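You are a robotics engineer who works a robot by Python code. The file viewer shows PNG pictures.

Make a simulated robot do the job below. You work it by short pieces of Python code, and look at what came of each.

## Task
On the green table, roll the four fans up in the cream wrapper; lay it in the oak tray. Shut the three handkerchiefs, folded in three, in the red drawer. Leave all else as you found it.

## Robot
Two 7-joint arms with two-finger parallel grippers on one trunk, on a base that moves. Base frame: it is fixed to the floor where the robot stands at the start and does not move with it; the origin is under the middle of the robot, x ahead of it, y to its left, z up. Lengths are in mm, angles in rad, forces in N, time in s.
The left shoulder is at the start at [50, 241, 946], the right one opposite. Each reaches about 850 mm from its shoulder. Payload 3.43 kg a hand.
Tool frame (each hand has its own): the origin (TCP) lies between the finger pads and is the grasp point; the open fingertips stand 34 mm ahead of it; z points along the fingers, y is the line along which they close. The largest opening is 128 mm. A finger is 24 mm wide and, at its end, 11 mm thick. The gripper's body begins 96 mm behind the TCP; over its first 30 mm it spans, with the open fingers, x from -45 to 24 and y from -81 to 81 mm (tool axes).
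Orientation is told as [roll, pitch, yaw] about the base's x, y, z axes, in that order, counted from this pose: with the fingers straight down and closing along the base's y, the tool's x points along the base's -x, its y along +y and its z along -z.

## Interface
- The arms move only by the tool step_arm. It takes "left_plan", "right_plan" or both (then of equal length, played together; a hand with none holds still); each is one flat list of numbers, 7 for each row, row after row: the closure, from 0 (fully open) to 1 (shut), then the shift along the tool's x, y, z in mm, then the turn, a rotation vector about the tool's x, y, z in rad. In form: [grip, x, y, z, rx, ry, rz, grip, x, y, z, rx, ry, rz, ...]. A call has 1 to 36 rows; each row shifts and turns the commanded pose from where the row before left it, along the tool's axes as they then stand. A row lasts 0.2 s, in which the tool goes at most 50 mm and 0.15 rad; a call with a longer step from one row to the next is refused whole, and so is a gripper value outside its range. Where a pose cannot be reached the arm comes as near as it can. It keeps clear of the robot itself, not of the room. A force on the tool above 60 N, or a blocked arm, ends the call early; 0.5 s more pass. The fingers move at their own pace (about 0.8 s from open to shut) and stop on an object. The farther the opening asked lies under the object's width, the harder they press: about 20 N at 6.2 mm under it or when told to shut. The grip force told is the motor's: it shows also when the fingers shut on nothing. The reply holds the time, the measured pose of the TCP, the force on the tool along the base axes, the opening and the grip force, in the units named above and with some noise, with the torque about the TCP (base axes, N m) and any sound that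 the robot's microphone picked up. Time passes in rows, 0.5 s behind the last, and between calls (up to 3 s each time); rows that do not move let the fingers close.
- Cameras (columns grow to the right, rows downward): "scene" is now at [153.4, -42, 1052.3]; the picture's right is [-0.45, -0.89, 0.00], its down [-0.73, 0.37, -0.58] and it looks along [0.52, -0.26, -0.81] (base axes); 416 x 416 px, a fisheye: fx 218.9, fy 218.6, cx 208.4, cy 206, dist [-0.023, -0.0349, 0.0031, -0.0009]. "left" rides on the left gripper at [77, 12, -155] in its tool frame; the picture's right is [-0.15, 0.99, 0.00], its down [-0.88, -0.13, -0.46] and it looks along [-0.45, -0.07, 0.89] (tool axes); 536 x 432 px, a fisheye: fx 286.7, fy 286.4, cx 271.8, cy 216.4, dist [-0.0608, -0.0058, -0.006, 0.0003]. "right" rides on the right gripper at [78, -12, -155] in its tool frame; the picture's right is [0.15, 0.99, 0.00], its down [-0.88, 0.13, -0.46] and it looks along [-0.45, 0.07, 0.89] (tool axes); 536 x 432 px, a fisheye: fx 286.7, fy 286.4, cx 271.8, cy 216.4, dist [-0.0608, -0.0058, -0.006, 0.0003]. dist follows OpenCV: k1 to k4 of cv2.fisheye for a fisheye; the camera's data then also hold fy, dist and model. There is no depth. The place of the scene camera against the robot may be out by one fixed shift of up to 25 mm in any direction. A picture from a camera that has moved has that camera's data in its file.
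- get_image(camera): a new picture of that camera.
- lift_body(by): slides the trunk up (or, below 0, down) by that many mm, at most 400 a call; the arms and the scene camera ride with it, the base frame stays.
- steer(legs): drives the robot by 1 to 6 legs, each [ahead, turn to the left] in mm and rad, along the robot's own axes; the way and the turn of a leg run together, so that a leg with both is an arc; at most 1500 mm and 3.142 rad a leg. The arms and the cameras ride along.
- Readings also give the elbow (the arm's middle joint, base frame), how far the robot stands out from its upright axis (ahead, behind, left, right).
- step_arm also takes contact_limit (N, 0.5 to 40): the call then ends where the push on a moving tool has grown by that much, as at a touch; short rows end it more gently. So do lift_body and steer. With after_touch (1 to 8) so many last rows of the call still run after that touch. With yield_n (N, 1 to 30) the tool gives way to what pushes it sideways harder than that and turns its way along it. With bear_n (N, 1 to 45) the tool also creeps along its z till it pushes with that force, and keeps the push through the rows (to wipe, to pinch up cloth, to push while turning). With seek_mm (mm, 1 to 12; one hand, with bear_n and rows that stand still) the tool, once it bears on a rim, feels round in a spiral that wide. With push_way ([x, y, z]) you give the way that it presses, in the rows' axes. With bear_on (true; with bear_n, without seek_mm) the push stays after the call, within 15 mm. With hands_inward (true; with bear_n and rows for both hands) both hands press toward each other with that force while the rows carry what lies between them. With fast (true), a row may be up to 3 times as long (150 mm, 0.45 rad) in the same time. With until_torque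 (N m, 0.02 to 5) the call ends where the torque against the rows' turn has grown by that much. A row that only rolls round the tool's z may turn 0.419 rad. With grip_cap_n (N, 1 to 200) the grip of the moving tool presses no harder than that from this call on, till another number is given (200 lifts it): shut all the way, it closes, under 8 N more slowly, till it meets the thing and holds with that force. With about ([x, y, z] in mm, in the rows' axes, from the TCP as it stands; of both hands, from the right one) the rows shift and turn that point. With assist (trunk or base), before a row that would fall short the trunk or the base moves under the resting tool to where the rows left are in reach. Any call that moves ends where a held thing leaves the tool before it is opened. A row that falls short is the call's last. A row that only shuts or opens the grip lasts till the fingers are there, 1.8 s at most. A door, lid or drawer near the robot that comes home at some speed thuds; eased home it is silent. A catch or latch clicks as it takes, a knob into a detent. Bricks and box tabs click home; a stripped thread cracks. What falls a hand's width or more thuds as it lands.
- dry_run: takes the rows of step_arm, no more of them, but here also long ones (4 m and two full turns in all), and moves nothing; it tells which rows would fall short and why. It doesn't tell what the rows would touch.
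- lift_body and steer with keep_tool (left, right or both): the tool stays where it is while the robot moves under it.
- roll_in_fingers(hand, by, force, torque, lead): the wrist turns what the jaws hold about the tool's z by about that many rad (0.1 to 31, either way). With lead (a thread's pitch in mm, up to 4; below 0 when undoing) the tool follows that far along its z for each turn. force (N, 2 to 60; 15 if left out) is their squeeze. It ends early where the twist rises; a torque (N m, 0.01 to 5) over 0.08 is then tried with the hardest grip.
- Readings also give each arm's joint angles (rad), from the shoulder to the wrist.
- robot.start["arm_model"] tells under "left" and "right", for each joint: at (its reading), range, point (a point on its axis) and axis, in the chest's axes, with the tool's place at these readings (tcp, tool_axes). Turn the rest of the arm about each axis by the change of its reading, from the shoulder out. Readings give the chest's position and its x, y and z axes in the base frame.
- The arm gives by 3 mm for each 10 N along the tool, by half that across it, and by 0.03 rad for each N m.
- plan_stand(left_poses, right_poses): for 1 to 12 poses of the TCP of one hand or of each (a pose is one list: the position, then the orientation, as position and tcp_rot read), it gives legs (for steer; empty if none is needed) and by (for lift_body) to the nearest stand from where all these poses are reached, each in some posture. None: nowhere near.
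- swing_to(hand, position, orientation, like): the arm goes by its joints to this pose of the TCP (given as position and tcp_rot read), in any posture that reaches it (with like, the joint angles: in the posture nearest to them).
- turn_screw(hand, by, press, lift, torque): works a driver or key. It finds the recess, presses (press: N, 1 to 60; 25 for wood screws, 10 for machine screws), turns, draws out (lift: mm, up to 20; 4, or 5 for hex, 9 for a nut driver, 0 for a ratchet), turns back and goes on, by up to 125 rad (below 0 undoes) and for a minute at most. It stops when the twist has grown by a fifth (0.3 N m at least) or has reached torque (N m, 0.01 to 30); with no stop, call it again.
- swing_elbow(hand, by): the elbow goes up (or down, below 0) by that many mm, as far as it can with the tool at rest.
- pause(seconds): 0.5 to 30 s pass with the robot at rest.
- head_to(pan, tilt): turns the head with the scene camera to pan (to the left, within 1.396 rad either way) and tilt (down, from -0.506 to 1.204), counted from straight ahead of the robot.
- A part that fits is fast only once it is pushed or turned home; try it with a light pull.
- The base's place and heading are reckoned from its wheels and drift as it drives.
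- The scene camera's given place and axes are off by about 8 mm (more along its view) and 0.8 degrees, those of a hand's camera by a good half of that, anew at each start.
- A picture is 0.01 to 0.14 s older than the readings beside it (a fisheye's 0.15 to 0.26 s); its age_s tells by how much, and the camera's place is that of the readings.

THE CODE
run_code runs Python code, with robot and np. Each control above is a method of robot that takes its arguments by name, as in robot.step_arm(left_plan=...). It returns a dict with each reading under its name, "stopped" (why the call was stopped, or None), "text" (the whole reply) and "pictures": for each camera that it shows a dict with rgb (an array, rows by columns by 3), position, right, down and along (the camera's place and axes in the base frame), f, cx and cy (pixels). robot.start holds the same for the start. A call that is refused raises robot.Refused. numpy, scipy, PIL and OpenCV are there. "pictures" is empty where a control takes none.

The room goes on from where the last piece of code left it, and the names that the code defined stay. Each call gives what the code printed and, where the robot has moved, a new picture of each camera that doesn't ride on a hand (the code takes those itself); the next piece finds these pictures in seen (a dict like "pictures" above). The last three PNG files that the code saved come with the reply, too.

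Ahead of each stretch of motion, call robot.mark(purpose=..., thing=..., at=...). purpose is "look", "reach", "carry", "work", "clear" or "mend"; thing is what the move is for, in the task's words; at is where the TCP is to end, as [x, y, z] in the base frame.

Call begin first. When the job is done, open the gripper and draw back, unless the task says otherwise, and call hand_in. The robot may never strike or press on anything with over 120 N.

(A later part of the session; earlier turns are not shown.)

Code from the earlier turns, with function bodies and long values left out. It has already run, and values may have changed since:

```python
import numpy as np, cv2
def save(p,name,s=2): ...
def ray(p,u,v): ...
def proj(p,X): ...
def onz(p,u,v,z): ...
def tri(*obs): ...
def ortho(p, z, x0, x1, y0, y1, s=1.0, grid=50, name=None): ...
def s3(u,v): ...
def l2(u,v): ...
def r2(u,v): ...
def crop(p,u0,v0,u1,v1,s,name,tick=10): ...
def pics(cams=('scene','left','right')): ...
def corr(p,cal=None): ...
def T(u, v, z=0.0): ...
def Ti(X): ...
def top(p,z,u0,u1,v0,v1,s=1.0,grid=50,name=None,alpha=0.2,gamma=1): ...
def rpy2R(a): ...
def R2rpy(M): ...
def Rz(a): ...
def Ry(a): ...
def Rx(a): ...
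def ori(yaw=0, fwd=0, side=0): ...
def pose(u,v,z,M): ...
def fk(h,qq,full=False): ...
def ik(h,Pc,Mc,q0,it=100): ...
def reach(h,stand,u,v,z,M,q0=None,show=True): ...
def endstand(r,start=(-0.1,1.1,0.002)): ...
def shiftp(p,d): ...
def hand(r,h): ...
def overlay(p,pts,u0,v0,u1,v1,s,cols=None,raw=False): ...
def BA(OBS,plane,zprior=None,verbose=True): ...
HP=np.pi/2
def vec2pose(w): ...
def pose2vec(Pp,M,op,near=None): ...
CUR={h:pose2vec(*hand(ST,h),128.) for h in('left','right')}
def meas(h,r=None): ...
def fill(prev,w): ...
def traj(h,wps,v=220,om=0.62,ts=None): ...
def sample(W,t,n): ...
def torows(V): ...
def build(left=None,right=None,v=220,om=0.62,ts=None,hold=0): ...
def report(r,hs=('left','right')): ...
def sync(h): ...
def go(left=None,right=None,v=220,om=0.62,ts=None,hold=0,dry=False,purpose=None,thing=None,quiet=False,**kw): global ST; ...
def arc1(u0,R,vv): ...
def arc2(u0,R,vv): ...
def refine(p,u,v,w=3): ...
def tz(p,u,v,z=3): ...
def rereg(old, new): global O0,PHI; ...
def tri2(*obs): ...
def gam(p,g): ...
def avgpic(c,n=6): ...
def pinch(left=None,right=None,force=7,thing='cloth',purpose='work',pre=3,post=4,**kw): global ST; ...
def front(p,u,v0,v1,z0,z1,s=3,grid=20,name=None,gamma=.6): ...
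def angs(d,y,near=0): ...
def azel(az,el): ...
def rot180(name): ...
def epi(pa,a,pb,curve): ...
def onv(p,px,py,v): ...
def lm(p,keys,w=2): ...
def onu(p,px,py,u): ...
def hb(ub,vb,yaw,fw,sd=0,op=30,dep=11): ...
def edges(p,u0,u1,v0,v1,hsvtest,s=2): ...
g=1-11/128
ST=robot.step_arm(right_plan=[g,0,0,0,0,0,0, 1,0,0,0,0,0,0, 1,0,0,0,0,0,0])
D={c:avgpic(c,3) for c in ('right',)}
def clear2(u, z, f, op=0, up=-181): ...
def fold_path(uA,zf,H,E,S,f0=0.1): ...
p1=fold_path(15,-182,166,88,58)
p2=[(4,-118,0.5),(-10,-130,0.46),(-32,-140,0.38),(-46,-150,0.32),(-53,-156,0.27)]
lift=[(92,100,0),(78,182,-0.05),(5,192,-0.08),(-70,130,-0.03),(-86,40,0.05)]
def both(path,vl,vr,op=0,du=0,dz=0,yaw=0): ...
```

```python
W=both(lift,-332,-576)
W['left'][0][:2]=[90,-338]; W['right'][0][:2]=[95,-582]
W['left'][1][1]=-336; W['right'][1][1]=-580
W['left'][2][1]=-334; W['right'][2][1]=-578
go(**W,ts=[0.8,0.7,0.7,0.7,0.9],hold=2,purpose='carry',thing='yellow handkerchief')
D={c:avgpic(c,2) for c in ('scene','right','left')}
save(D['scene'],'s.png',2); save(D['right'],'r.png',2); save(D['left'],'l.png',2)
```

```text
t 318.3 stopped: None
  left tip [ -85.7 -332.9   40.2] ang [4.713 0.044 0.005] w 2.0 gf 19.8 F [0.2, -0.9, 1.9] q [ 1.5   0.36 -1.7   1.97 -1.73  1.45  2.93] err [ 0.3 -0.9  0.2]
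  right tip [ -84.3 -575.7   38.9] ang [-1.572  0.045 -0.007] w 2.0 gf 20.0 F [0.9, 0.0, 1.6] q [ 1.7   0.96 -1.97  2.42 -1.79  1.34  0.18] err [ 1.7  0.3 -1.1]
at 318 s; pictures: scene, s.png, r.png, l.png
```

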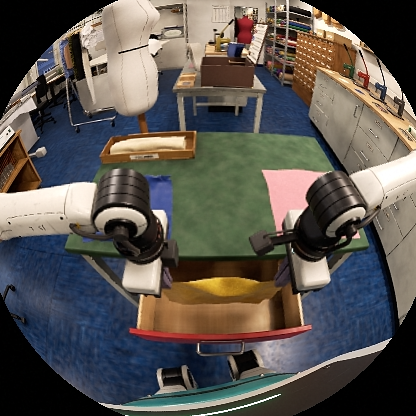

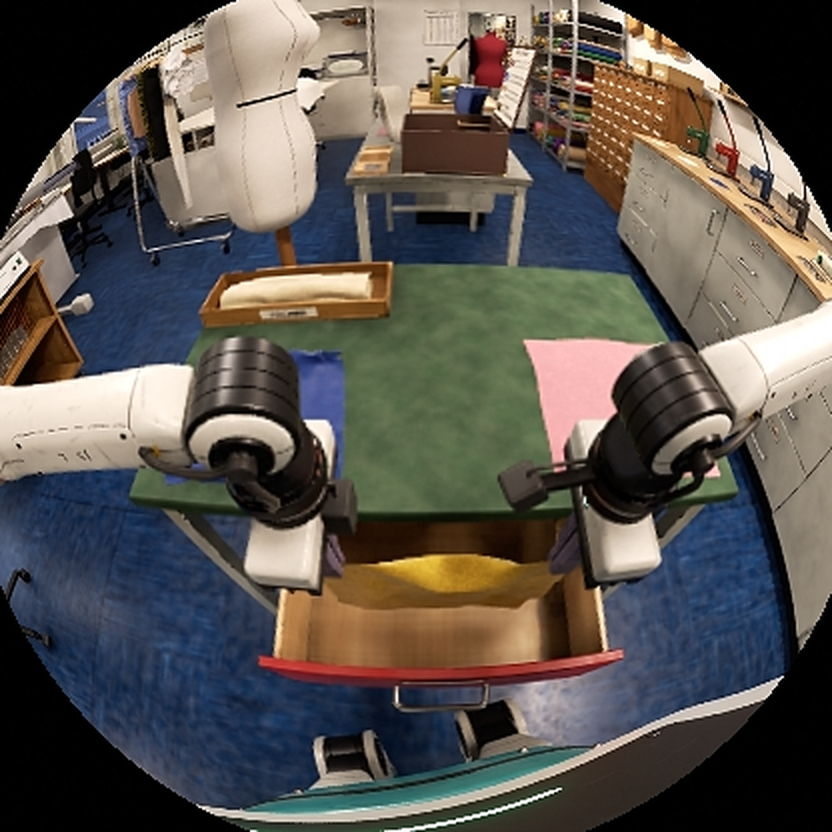

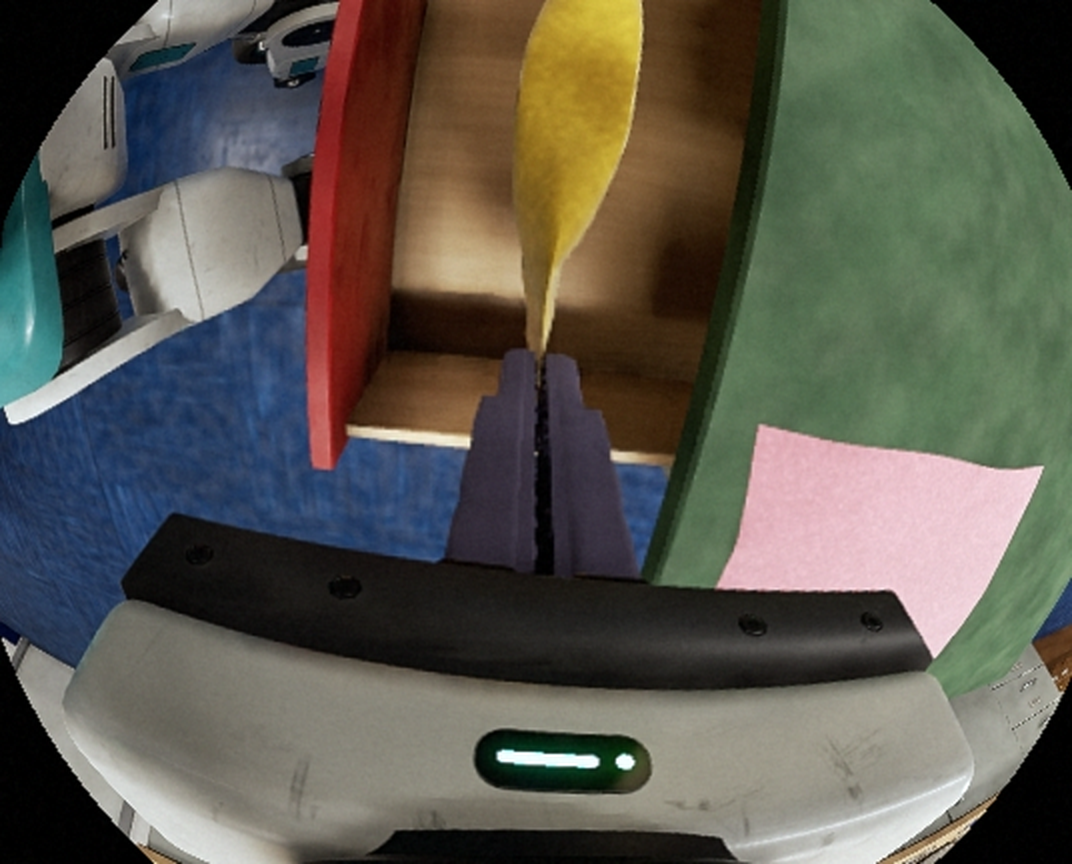

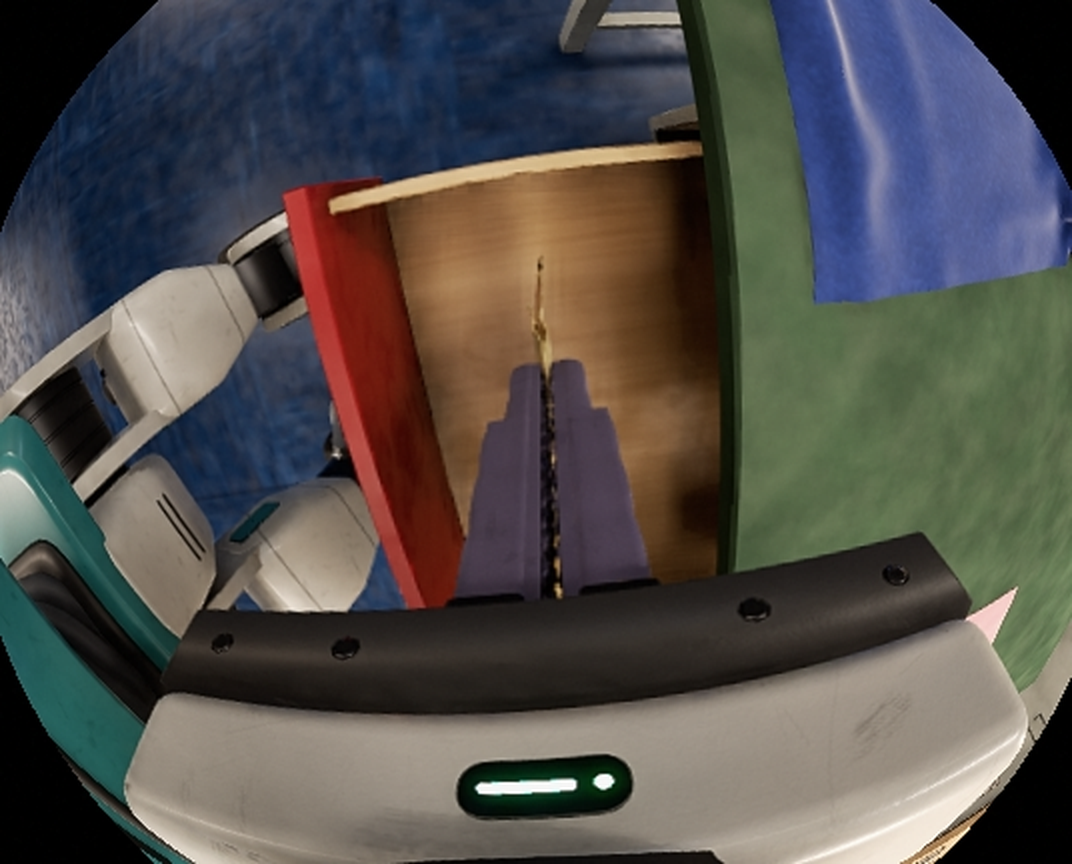

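```python
D={c:avgpic(c,4) for c in ('scene','right','left')}
S,Lp,Rp=D['scene'],D['left'],D['right']
crop(gam(S,0.7),150,262,300,322,7,'s.png'); crop(gam(Lp,0.8),245,110,300,200,9,'l.png')
def onu(p,px,py,u):
    a=tz(p,px,py,0);b=tz(p,px,py,-300);t=(u-a[0])/(b[0]-a[0]);return (a+(b-a)*t).round(1)
print('panel inner top edge',tz(Rp,172,120,-32.5),tz(Rp,167,230,-32.5),tz(Lp,157,95,-32.5),tz(Lp,190,240,-32.5))
print('panel-floor line',[(z,tz(Rp,198,120,z).round(0),tz(Lp,207,170,z).round(0)) for z in(-175,-182,-189)])
print('table edge',tz(Rp,374,140,4),tz(Lp,369,140,4))
print('left corner',[(v,onv(Lp,270.5,128,v)) for v in(-318,-322,-326)])
```

```text
panel inner top edge [-178.23929927 -542.85487199  -32.5       ] [-182.65824356 -663.83281123  -32.5       ] [-179.59275583 -242.43797429  -32.5       ] [-182.82838248 -399.35656371  -32.5       ]
panel-floor line [(-175, array([-179., -566., -175.]), array([-179., -365., -175.])), (-182, array([-181., -567., -182.]), array([-181., -367., -182.])), (-189, array([-182., -568., -189.]), array([-182., -369., -189.]))]
table edge [   1.12886991 -530.56043355    4.        ] [   0.39914945 -308.69530032    4.        ]
left corner [(-318, array([ -77., -318., -174.])), (-322, array([ -77., -322., -199.])), (-326, array([ -77., -326., -225.]))]
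at 318 s; pictures: s.png, l.png
```

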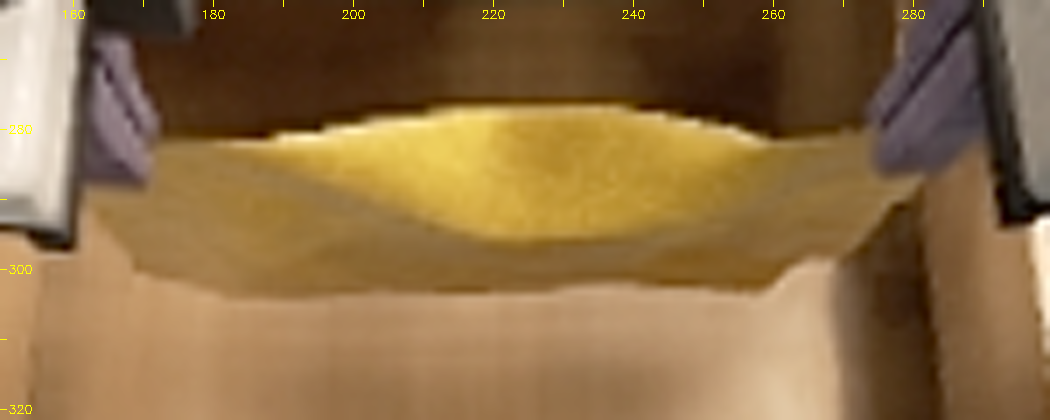

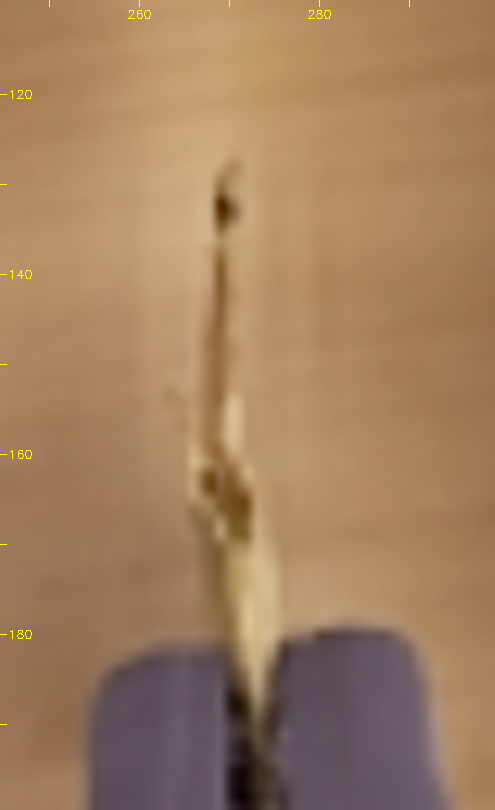

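```python
print(tri2((S,168.5,300),(Lp,270.5,128)))
sync('left');sync('right')
p1=[(-90,0,0.08),(-74,-22,0.14),(-39,-54,0.3),(-11,-84,0.45),(5,-103,0.5)]
W=both(p1,-332.5,-576)
go(**W,ts=[0.5,0.35,0.5,0.5,0.5],purpose='work',thing='yellow handkerchief')
D={c:avgpic(c,4) for c in ('scene','right','left')}
S,Lp,Rp=D['scene'],D['left'],D['right']
crop(gam(S,0.7),130,240,320,340,5,'s.png'); save(gam(Rp,0.7),'r.png',2); save(gam(Lp,0.7),'l.png',2)
```

```text
(array([ -79.5, -309.2, -123.4]), [1.4, 1.4])
t 321.3 stopped: None
  left tip [   5.  -332.3 -103. ] ang [ 4.716  0.504 -0.006] w 2.0 gf 19.9 F [-3.2, -0.3, 3.6] q [ 1.05  0.36 -1.78  1.79 -2.67  1.22  3.02] err [-0.   0.2  0. ]
  right tip [   5.7 -575.5 -102.9] ang [-1.573  0.504 -0.001] w 2.0 gf 20.2 F [-1.0, -0.4, 2.4] q [ 1.28  0.78 -2.2   2.16 -2.78  1.28  0.54] err [0.7 0.5 0.1]
at 321 s; pictures: scene, s.png, r.png, l.png
```

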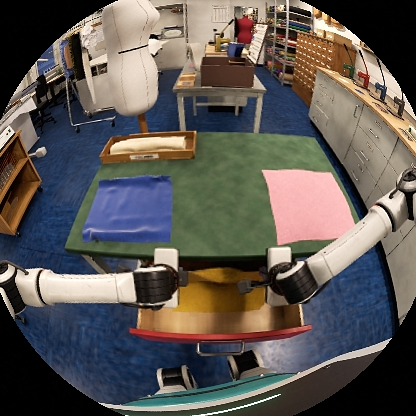

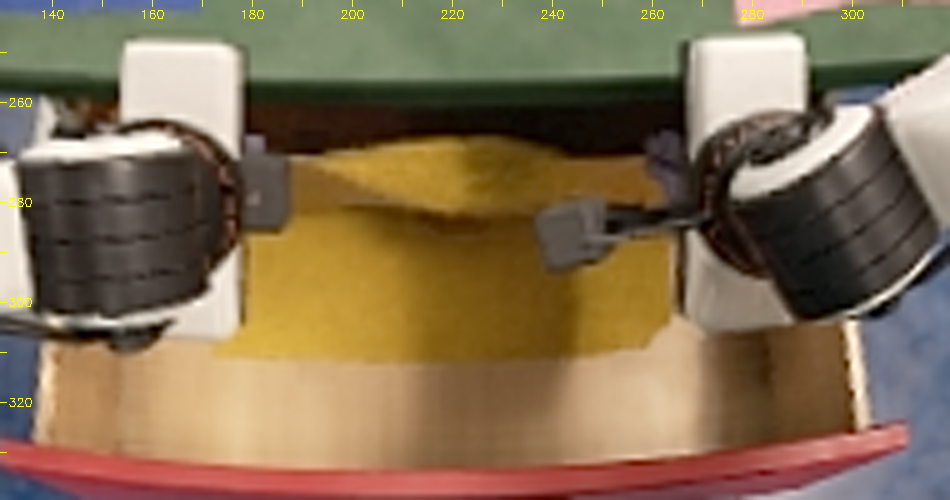

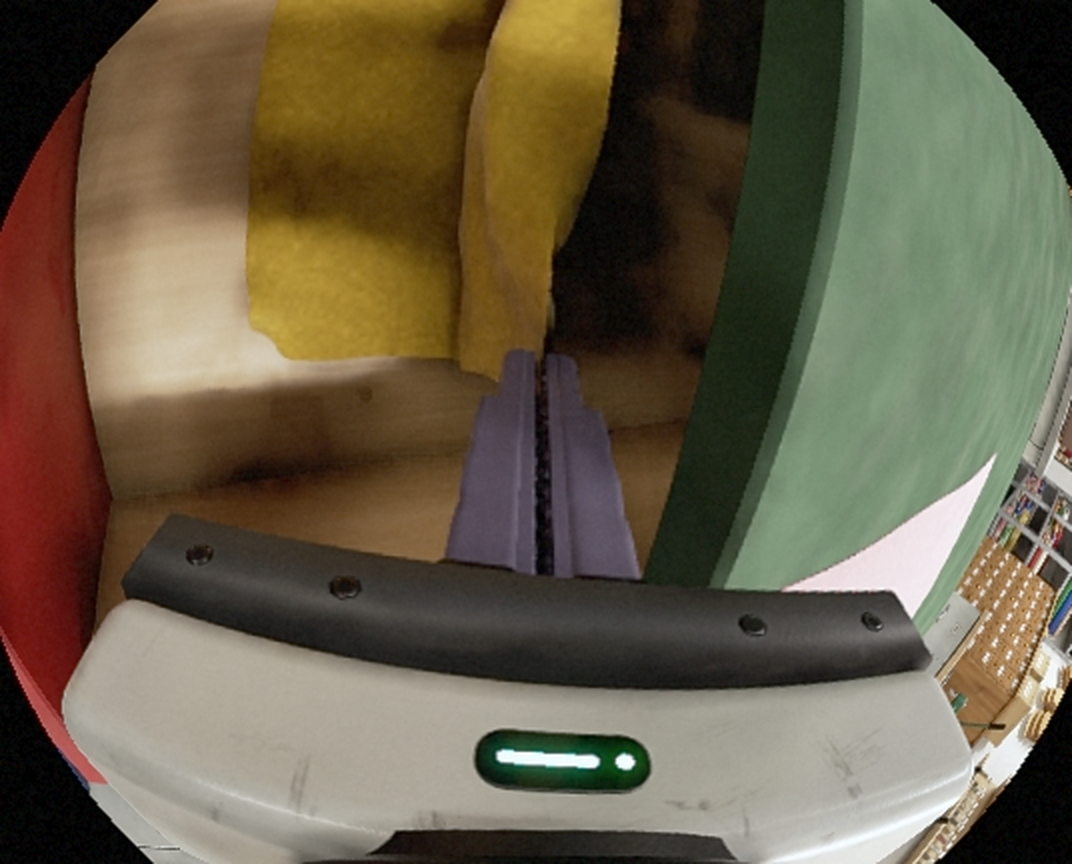

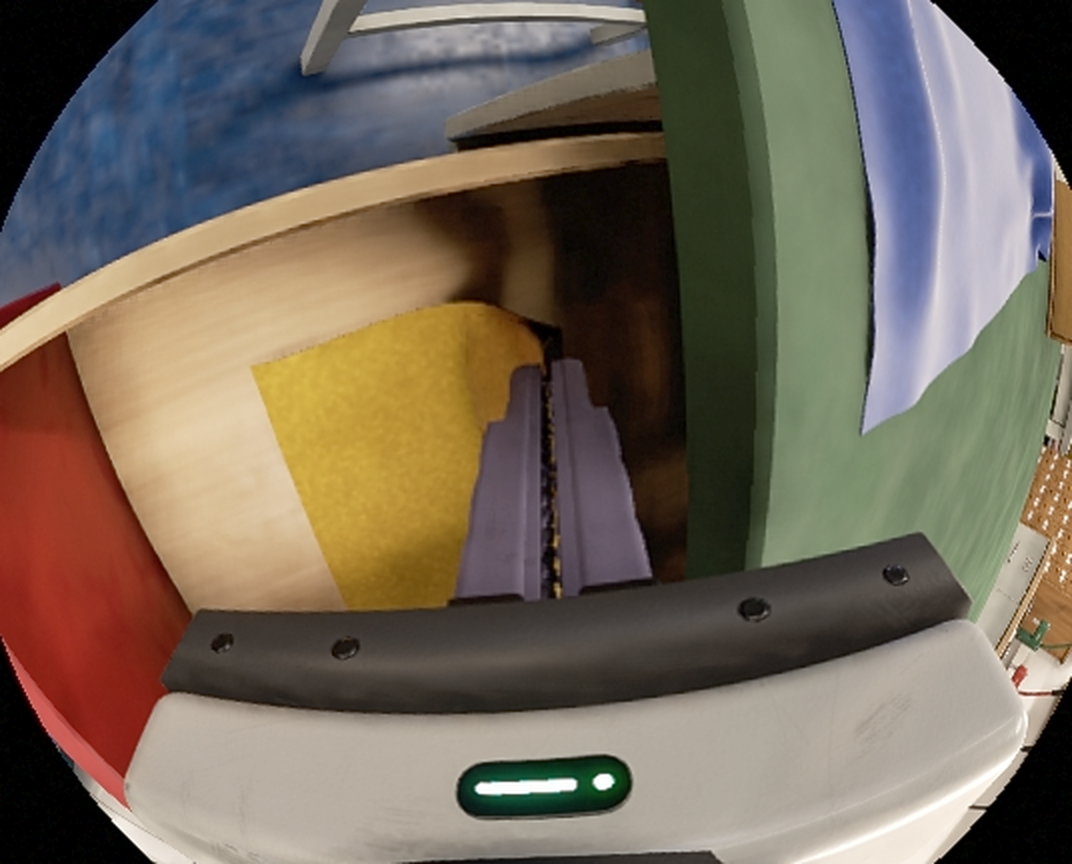

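```python
print('corner',tri2((S,172,310.8),(Lp,125,182.5)))
print([tz(Lp,*a,-181).round(1).tolist() for a in[(125,182.5),(150,250),(172,302)]])
print([tz(Rp,*a,-181).round(1).tolist() for a in[(124,160),(126,80),(138,2),(145,179),(220,179)]])
print('S corner L',[(v,onv(Lp,233,153,v)) for v in(-310,-314)],'S corner R',[(v,onv(Rp,230,184,v)) for v in(-592,-596)])
print('S mid',tri2((S,221,282),(Rp,247,20)))
```

```text
corner (array([ -96.5, -310. , -188.1]), [1.6, 1.6])
[[-94.7, -309.3, -181.0], [-93.5, -379.1, -181.0], [-94.2, -447.2, -181.0]]
[[-94.0, -570.2, -181.0], [-94.5, -501.0, -181.0], [-95.8, -429.2, -181.0], [-75.0, -589.7, -181.0], [-2.1, -596.0, -181.0]]
S corner L [(-310, array([   3., -310., -166.])), (-314, array([   9., -314., -182.]))] S corner R [(-592, array([  -1., -592., -158.])), (-596, array([   3., -596., -167.]))]
S mid (array([ -21.2, -454.6, -120. ]), [0.3, 0.3])
at 321 s; pictures: none, as the robot has not moved
```

```python
p2=[(4,-121,0.5),(-10,-126,0.46),(-31,-131,0.38),(-51,-140,0.28),(-65,-150,0.2),(-72,-159,0.15)]
for p in p2: print(p,clear2(*p,up=-180))
W=both(p2,-332.5,-576); ts=[0.45,0.35,0.35,0.35,0.35,0.35]
if go(**W,ts=ts,dry=True):
    go(**W,ts=ts,purpose='work',thing='yellow handkerchief')
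    D={c:avgpic(c,4) for c in ('scene','right','left')}
    S,Lp,Rp=D['scene'],D['left'],D['right']
    crop(gam(S,0.7),130,240,320,340,5,'s.png'); save(gam(Rp,0.7),'r.png',2); save(gam(Lp,0.7),'l.png',2)
```

```text
(4, -121, 0.5) (np.float64(18.9), np.float64(37.8))
(-10, -126, 0.46) (np.float64(18.4), np.float64(29.6))
(-31, -131, 0.38) (np.float64(16.5), np.float64(20.7))
(-51, -140, 0.28) (np.float64(10.6), np.float64(13.2))
(-65, -150, 0.2) (np.float64(12.4), np.float64(8.3))
(-72, -159, 0.15) (np.float64(12.3), np.float64(6.8))
11 rows; every row is in reach
t 323.9 stopped: None
  left tip [ -72.1 -332.8 -158.7] ang [ 4.715  0.154 -0.003] w 2.0 gf 20.4 F [0.4, 1.4, 3.4] q [ 0.93  0.34 -1.69  1.67 -2.37  1.28  2.8 ] err [-0.1 -0.3  0.3]
  right tip [ -71.5 -575.6 -159.1] ang [-1.574  0.154  0.005] w 2.0 gf 19.8 F [1.7, -1.0, 1.8] q [ 1.24  0.75 -2.21  2.06 -2.47  1.05  0.4 ] err [ 0.5  0.4 -0.1]
at 324 s; pictures: scene, s.png, r.png, l.png
```

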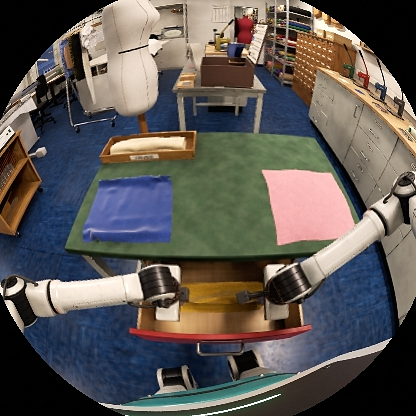

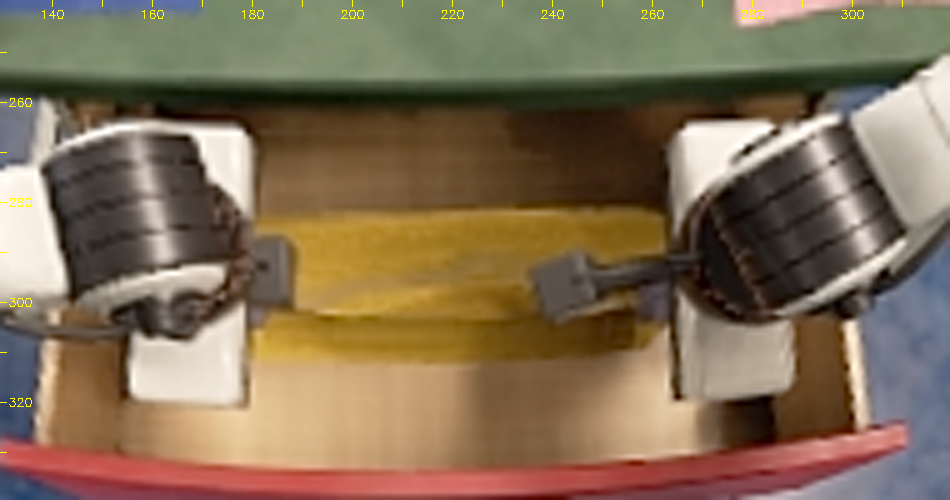

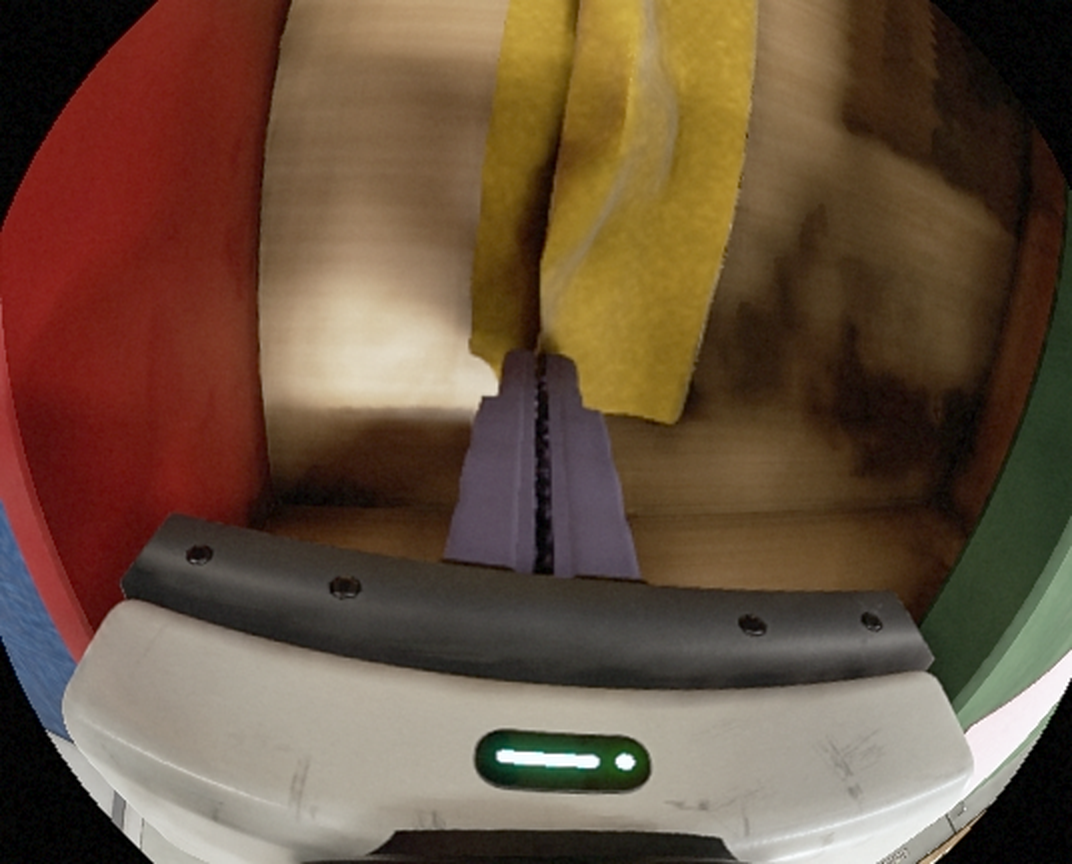

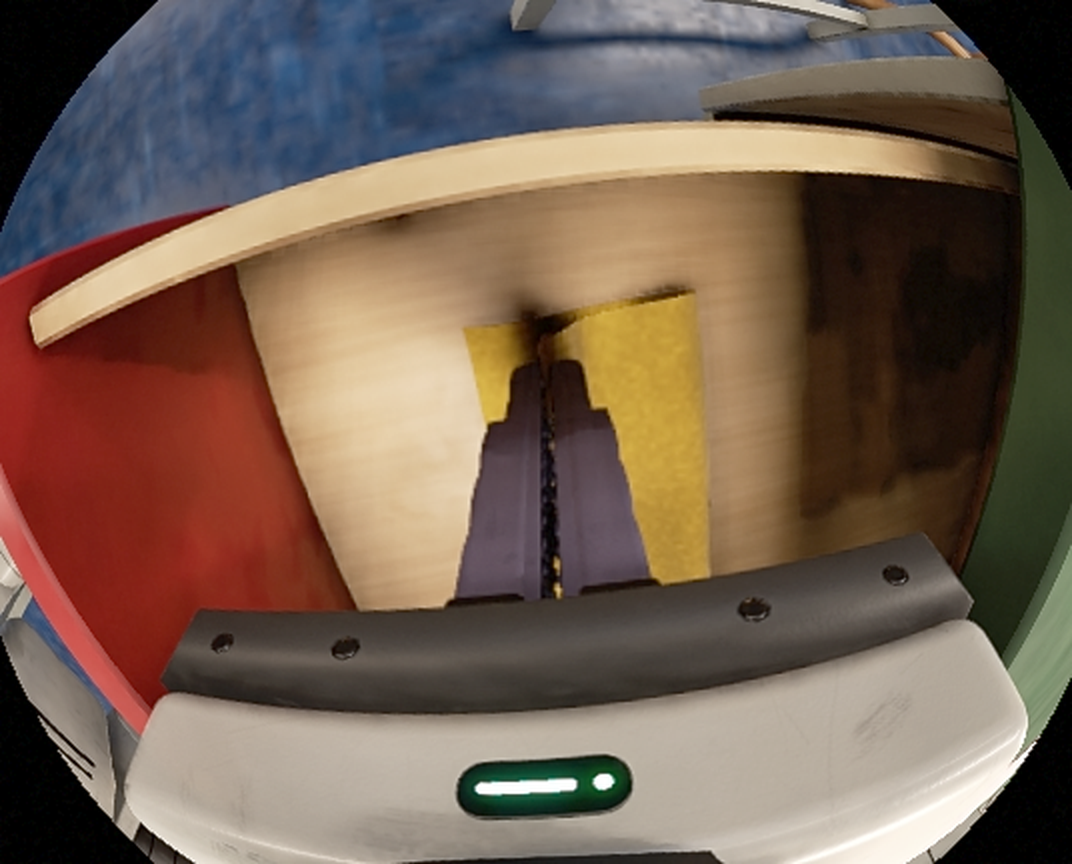

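```python
W=both([(-72,-158,0.15)],-332.5,-576,op=22)
go(**W,ts=[0.2],purpose='clear',thing='yellow handkerchief',quiet=True)
W=both([(-76,-138,0.11),(-80,-50,0.03)],-332.5,-576,op=30)
go(**W,ts=[0.45,0.6],purpose='clear',thing='yellow handkerchief')
D={c:avgpic(c,4) for c in ('scene','right','left')}
S,Lp,Rp=D['scene'],D['left'],D['right']
crop(gam(S,0.7),130,240,320,340,5,'s.png'); save(gam(Rp,0.7),'r.png',2); save(gam(Lp,0.7),'l.png',2)
```

```text
t 326.4 stopped: None
  left tip [ -80.5 -332.5  -50. ] ang [4.713 0.031 0.   ] w 30.3 gf 0.1 F [-1.7, -0.4, 1.6] q [ 1.11  0.35 -1.56  1.83 -2.06  1.53  2.79] err [-0.5 -0.  -0. ]
  right tip [ -80.4 -575.5  -49.8] ang [-1.573  0.031  0.007] w 30.3 gf 0.1 F [-0.7, -0.3, -0.3] q [ 1.53  0.89 -2.14  2.28 -2.04  1.15  0.2 ] err [-0.4  0.5  0.2]
at 326 s; pictures: scene, s.png, r.png, l.png
```

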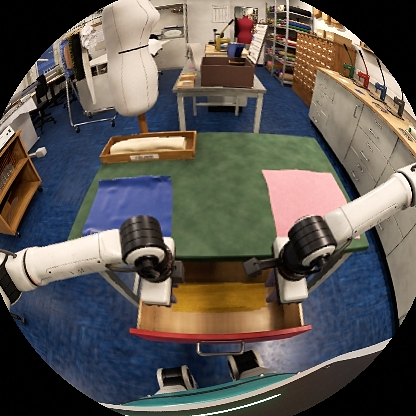

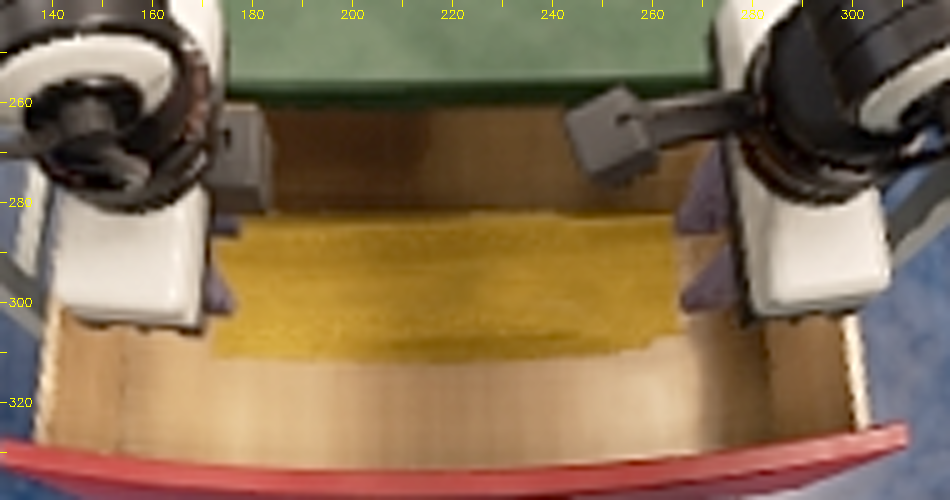

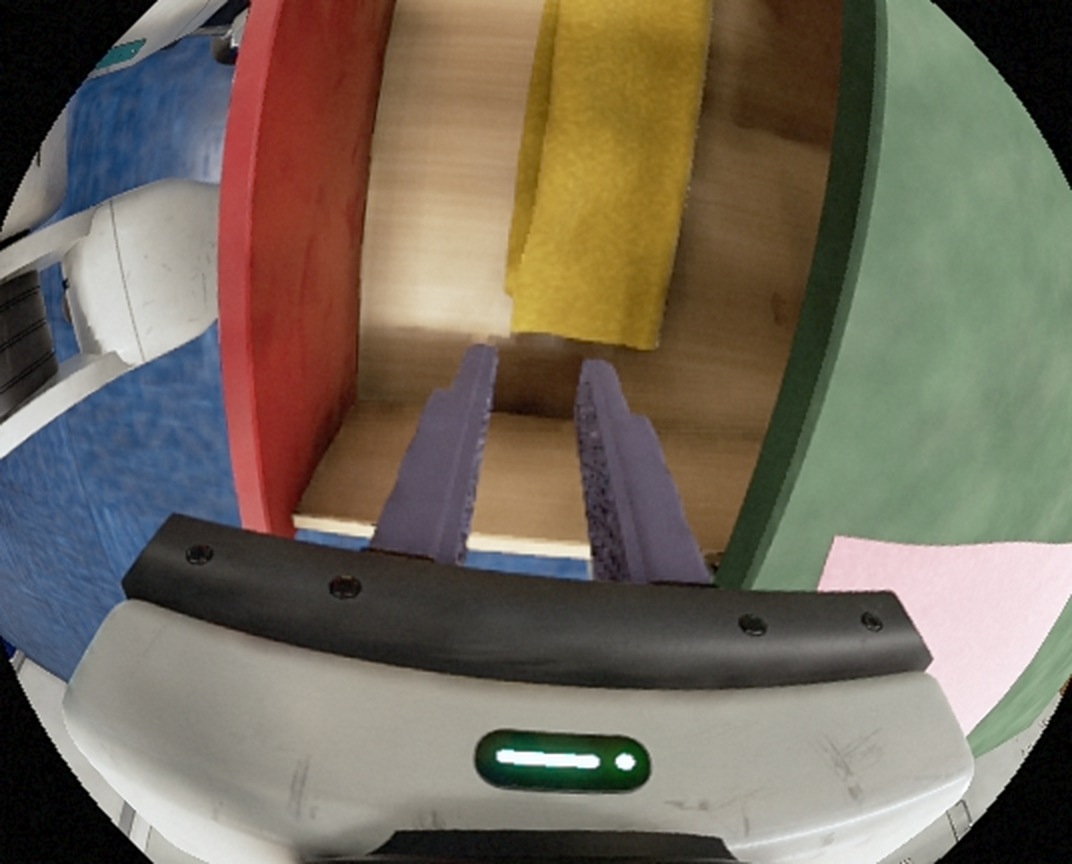

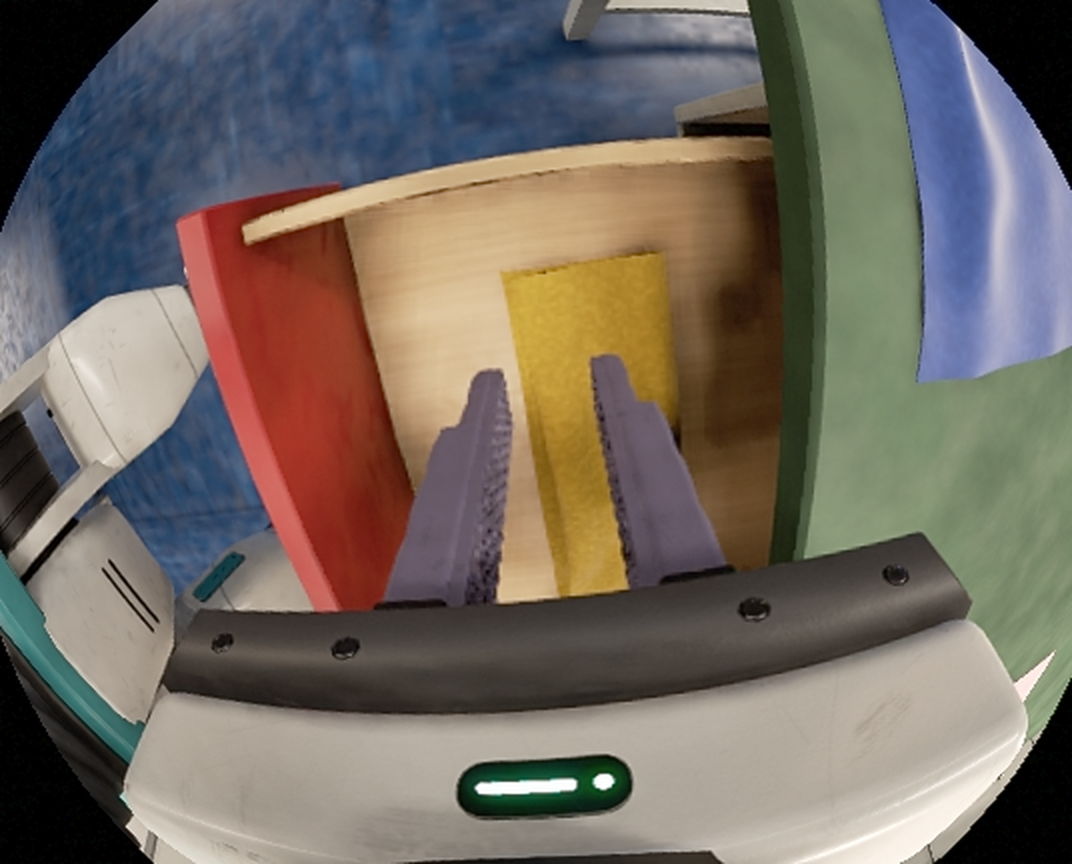

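```python
top(gam(Rp,0.7),-172,-150,60,-660,-400,4,20,'r.png'); top(gam(Lp,0.7),-172,-150,60,-500,-250,4,20,'l.png')
print('far R corner',tri2((Rp,328.5,174.5),(S,265,283)))
print('far L corner',tri2((Lp,331,126),(S,173.5,284.5)))
print('near R',tri2((Rp,256,165.5),(S,266,306)))
top(gam(S,0.8),4,-20,330,-360,20,2.5,20,'s.png')
```

```text
far R corner (array([  16.8, -614.7, -242.3]), [0.9, 0.9])
far L corner (array([  -9.7, -309.2, -178. ]), [2.5, 2.5])
near R (array([ -89.8, -589.8, -158. ]), [1.0, 1.0])
at 326 s; pictures: r.png, l.png, s.png
```

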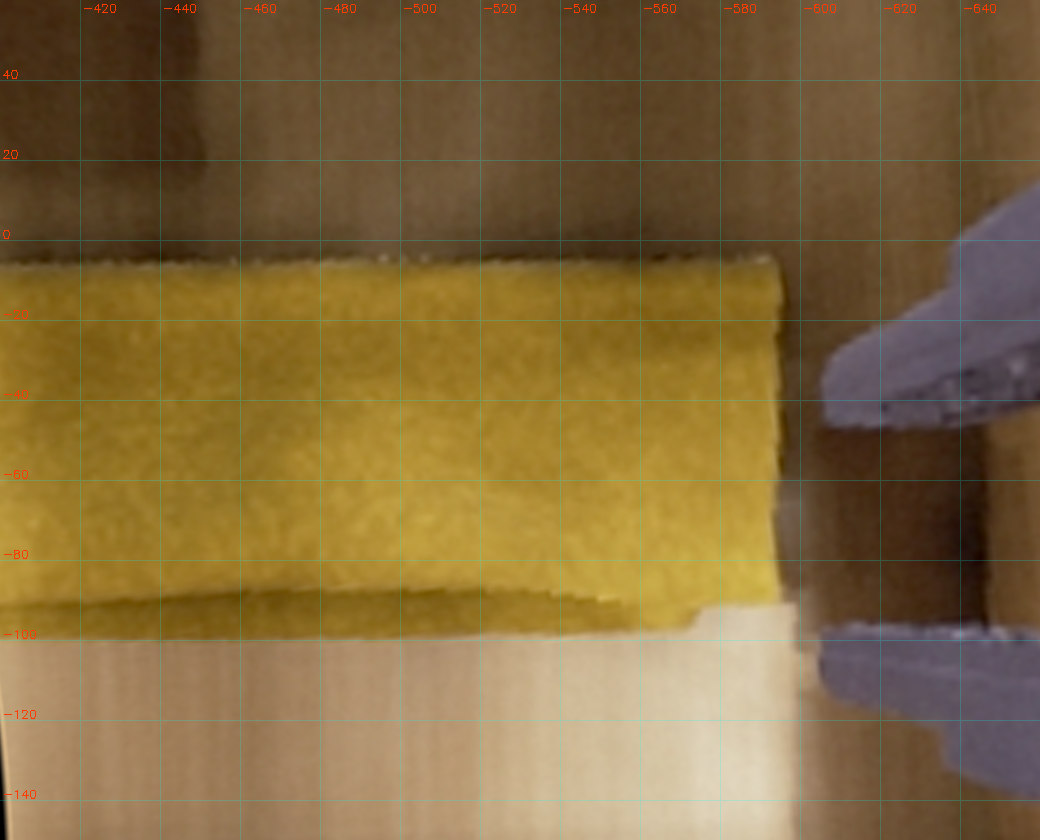

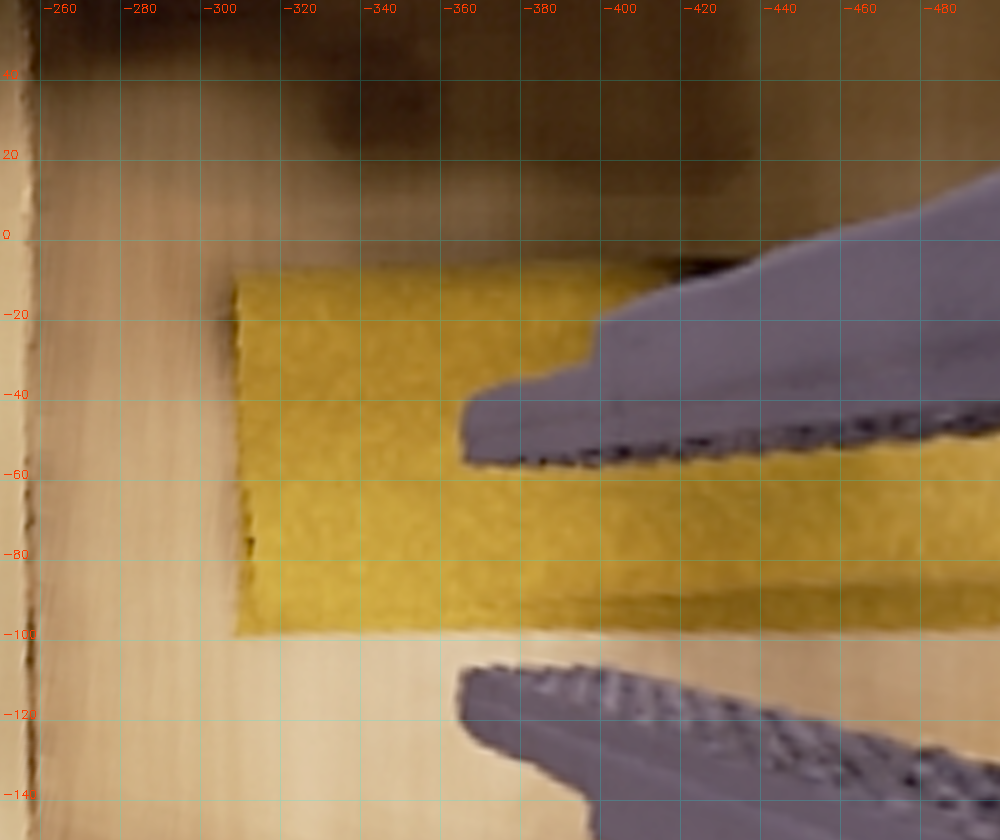

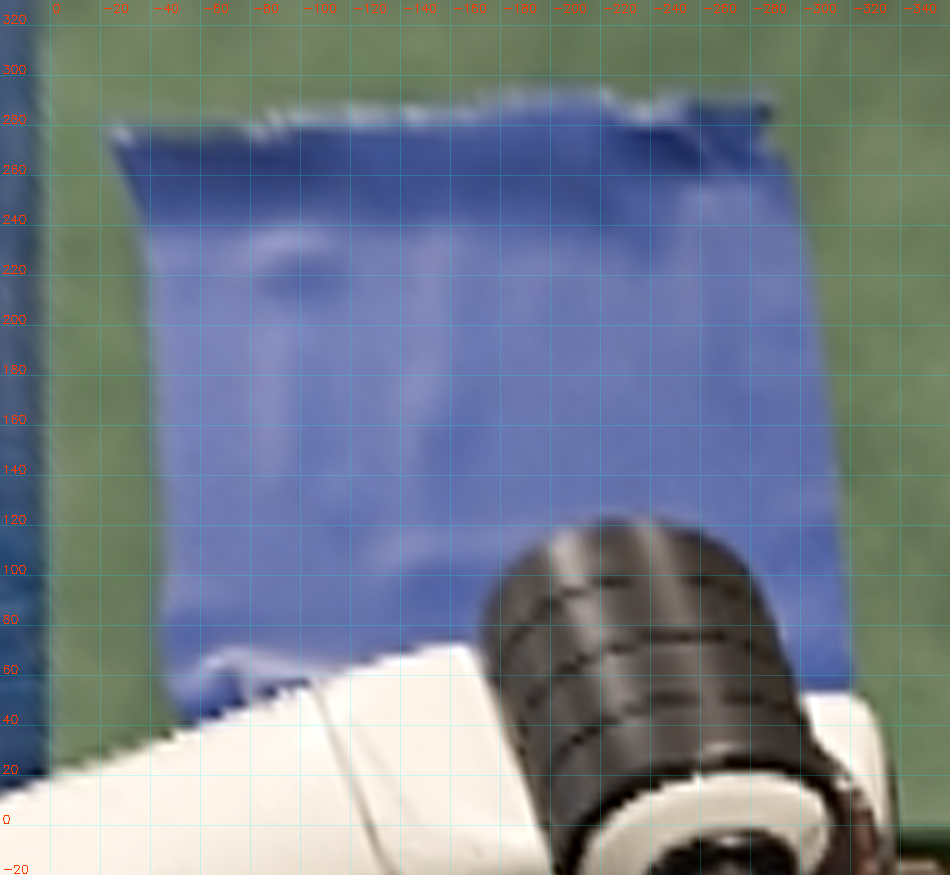

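```python
L=[[-70,-305,35,3*HP,0,0,40],[20,-170,70,3*HP+0.05,0,0,48],[104,-63,40,3*HP+0.07,0,0,48]]
R=[[-70,-548,35,-HP,0,0,40],[25,-410,70,-HP+0.05,0,0,48],[117,-298,40,-HP+0.07,0,0,48]]
ts=[0.55,0.8,0.85]
if go(left=L+[[104,-63,4,3*HP+0.07,0,0,48]],right=R+[[117,-298,4,-HP+0.07,0,0,48]],ts=ts+[0.5],dry=True):
    go(left=L,right=R,ts=ts,purpose='reach',thing='blue handkerchief')
    D={c:avgpic(c,5) for c in ('scene','right','left')}
    S,Lp,Rp=D['scene'],D['left'],D['right']
    top(gam(Rp,0.7),4,-10,320,-380,-110,3,20,'r.png'); top(gam(Lp,0.7),4,-10,320,-220,20,3,20,'l.png'); crop(gam(S,0.7),130,240,320,340,5,'s.png')
```

```text
14 rows; every row is in reach
t 329.3 stopped: None
  left tip [103.1 -62.7  39.9] ang [ 4.781  0.    -0.005] w 47.9 gf 0.0 F [-1.6, -0.2, 2.9] q [ 1.37  0.42 -1.35  0.86 -1.79  1.55  1.8 ] err [-0.9  0.3 -0.1]
  right tip [ 115.6 -298.    41.7] ang [-1.502 -0.004  0.003] w 47.9 gf 0.0 F [-0.3, 0.3, 0.0] q [ 1.54 -0.08 -1.79  0.77 -1.43  1.4  -0.53] err [-1.4  0.   1.7]
at 329 s; pictures: scene, r.png, l.png, s.png
```

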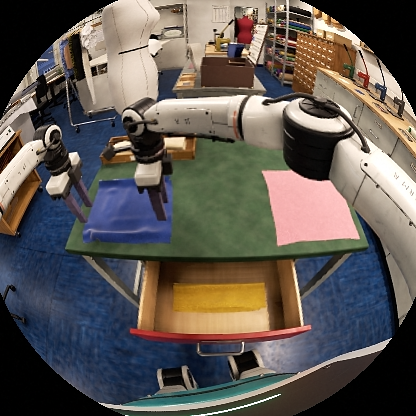

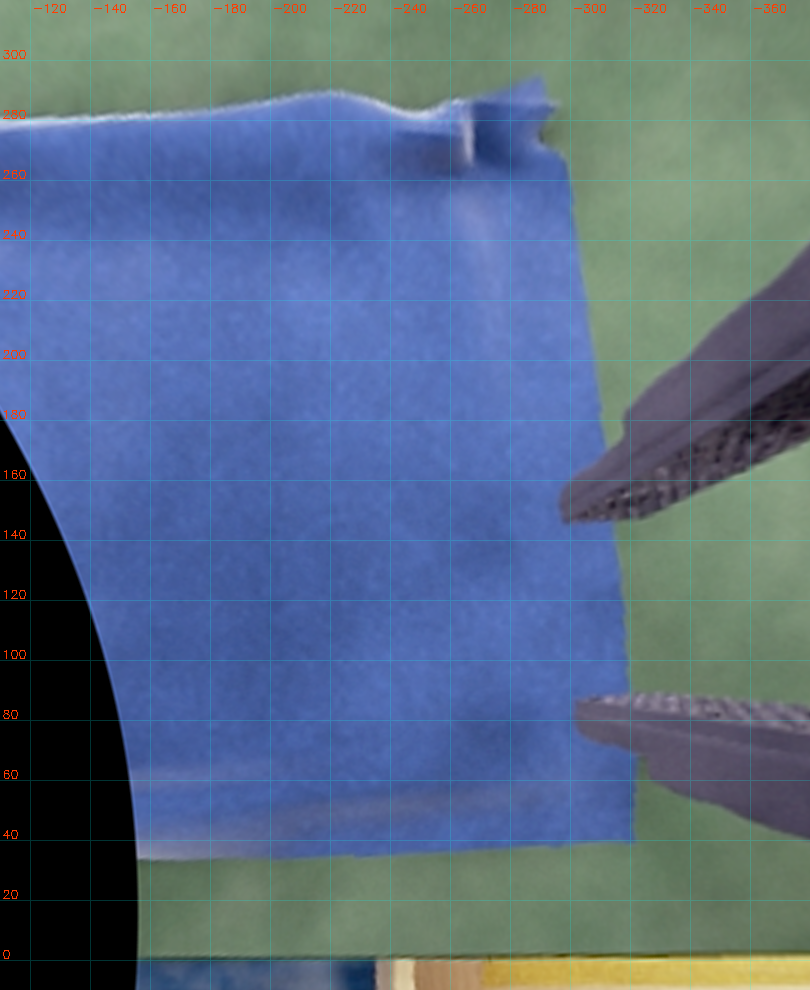

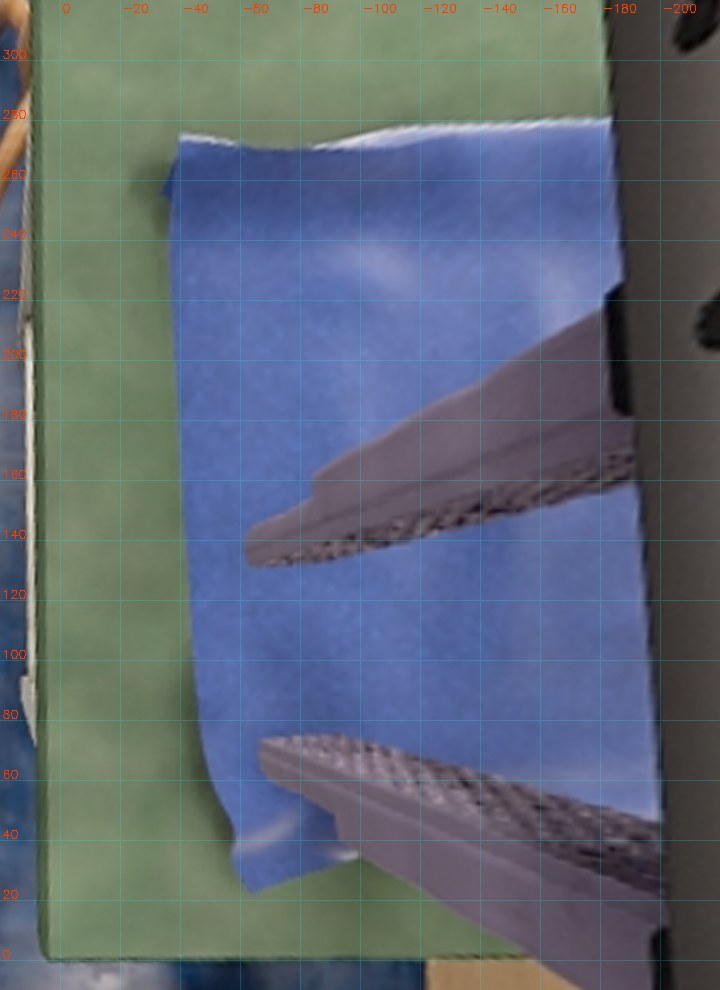

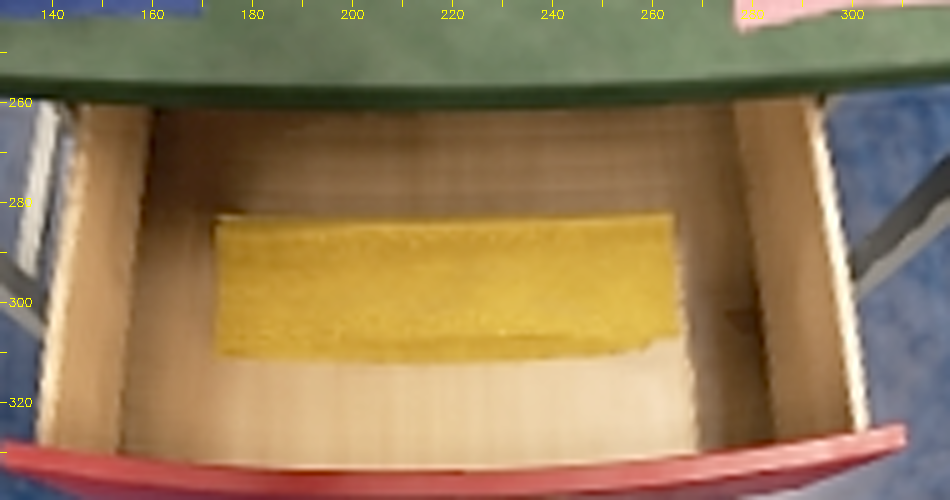

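```python
sync('left');sync('right')
go(left=[[101,-63,4.0,3*HP+0.075,0,0,48]],right=[[119,-297,4.2,-HP+0.075,0,0,48]],ts=[0.8],purpose='reach',thing='blue handkerchief')
pinch(left=1,right=1,force=6,thing='blue handkerchief',pre=2,post=5)
D={c:avgpic(c,4) for c in ('scene','right','left')}
top(gam(D['scene'],0.8),4,-20,330,-360,20,2.5,20,'s.png'); save(D['right'],'r.png',2)
```

```text
t 330.4 stopped: None
  left tip [101.3 -62.    3.6] ang [ 4.792  0.    -0.003] w 48.3 gf 0.1 F [-1.6, -1.6, 1.8] q [ 1.32  0.41 -1.37  0.83 -1.81  1.48  1.79] err [ 0.3  1.  -0.4]
  right tip [ 120.  -297.4    4.6] ang [-1.491  0.009  0.004] w 47.9 gf 0.0 F [0.2, -0.7, 1.4] q [ 1.47 -0.11 -1.81  0.7  -1.46  1.34 -0.57] err [ 1.  -0.4  0.4]
t 334.6 stopped: None
  left tip [101.1 -62.8   3.3] ang [4.792 0.005 0.005] w 2.0 gf 20.1 F [-1.0, -1.0, 6.1] q [ 1.32  0.41 -1.37  0.84 -1.82  1.48  1.81] err [ 0.1  0.2 -0.7]
  right tip [ 120.5 -297.5    4.1] ang [-1.493  0.01   0.001] w 2.0 gf 20.1 F [0.1, -0.4, 5.8] q [ 1.47 -0.12 -1.81  0.69 -1.46  1.34 -0.58] err [ 1.5 -0.5 -0.1]
at 335 s; pictures: scene, s.png, r.png
```

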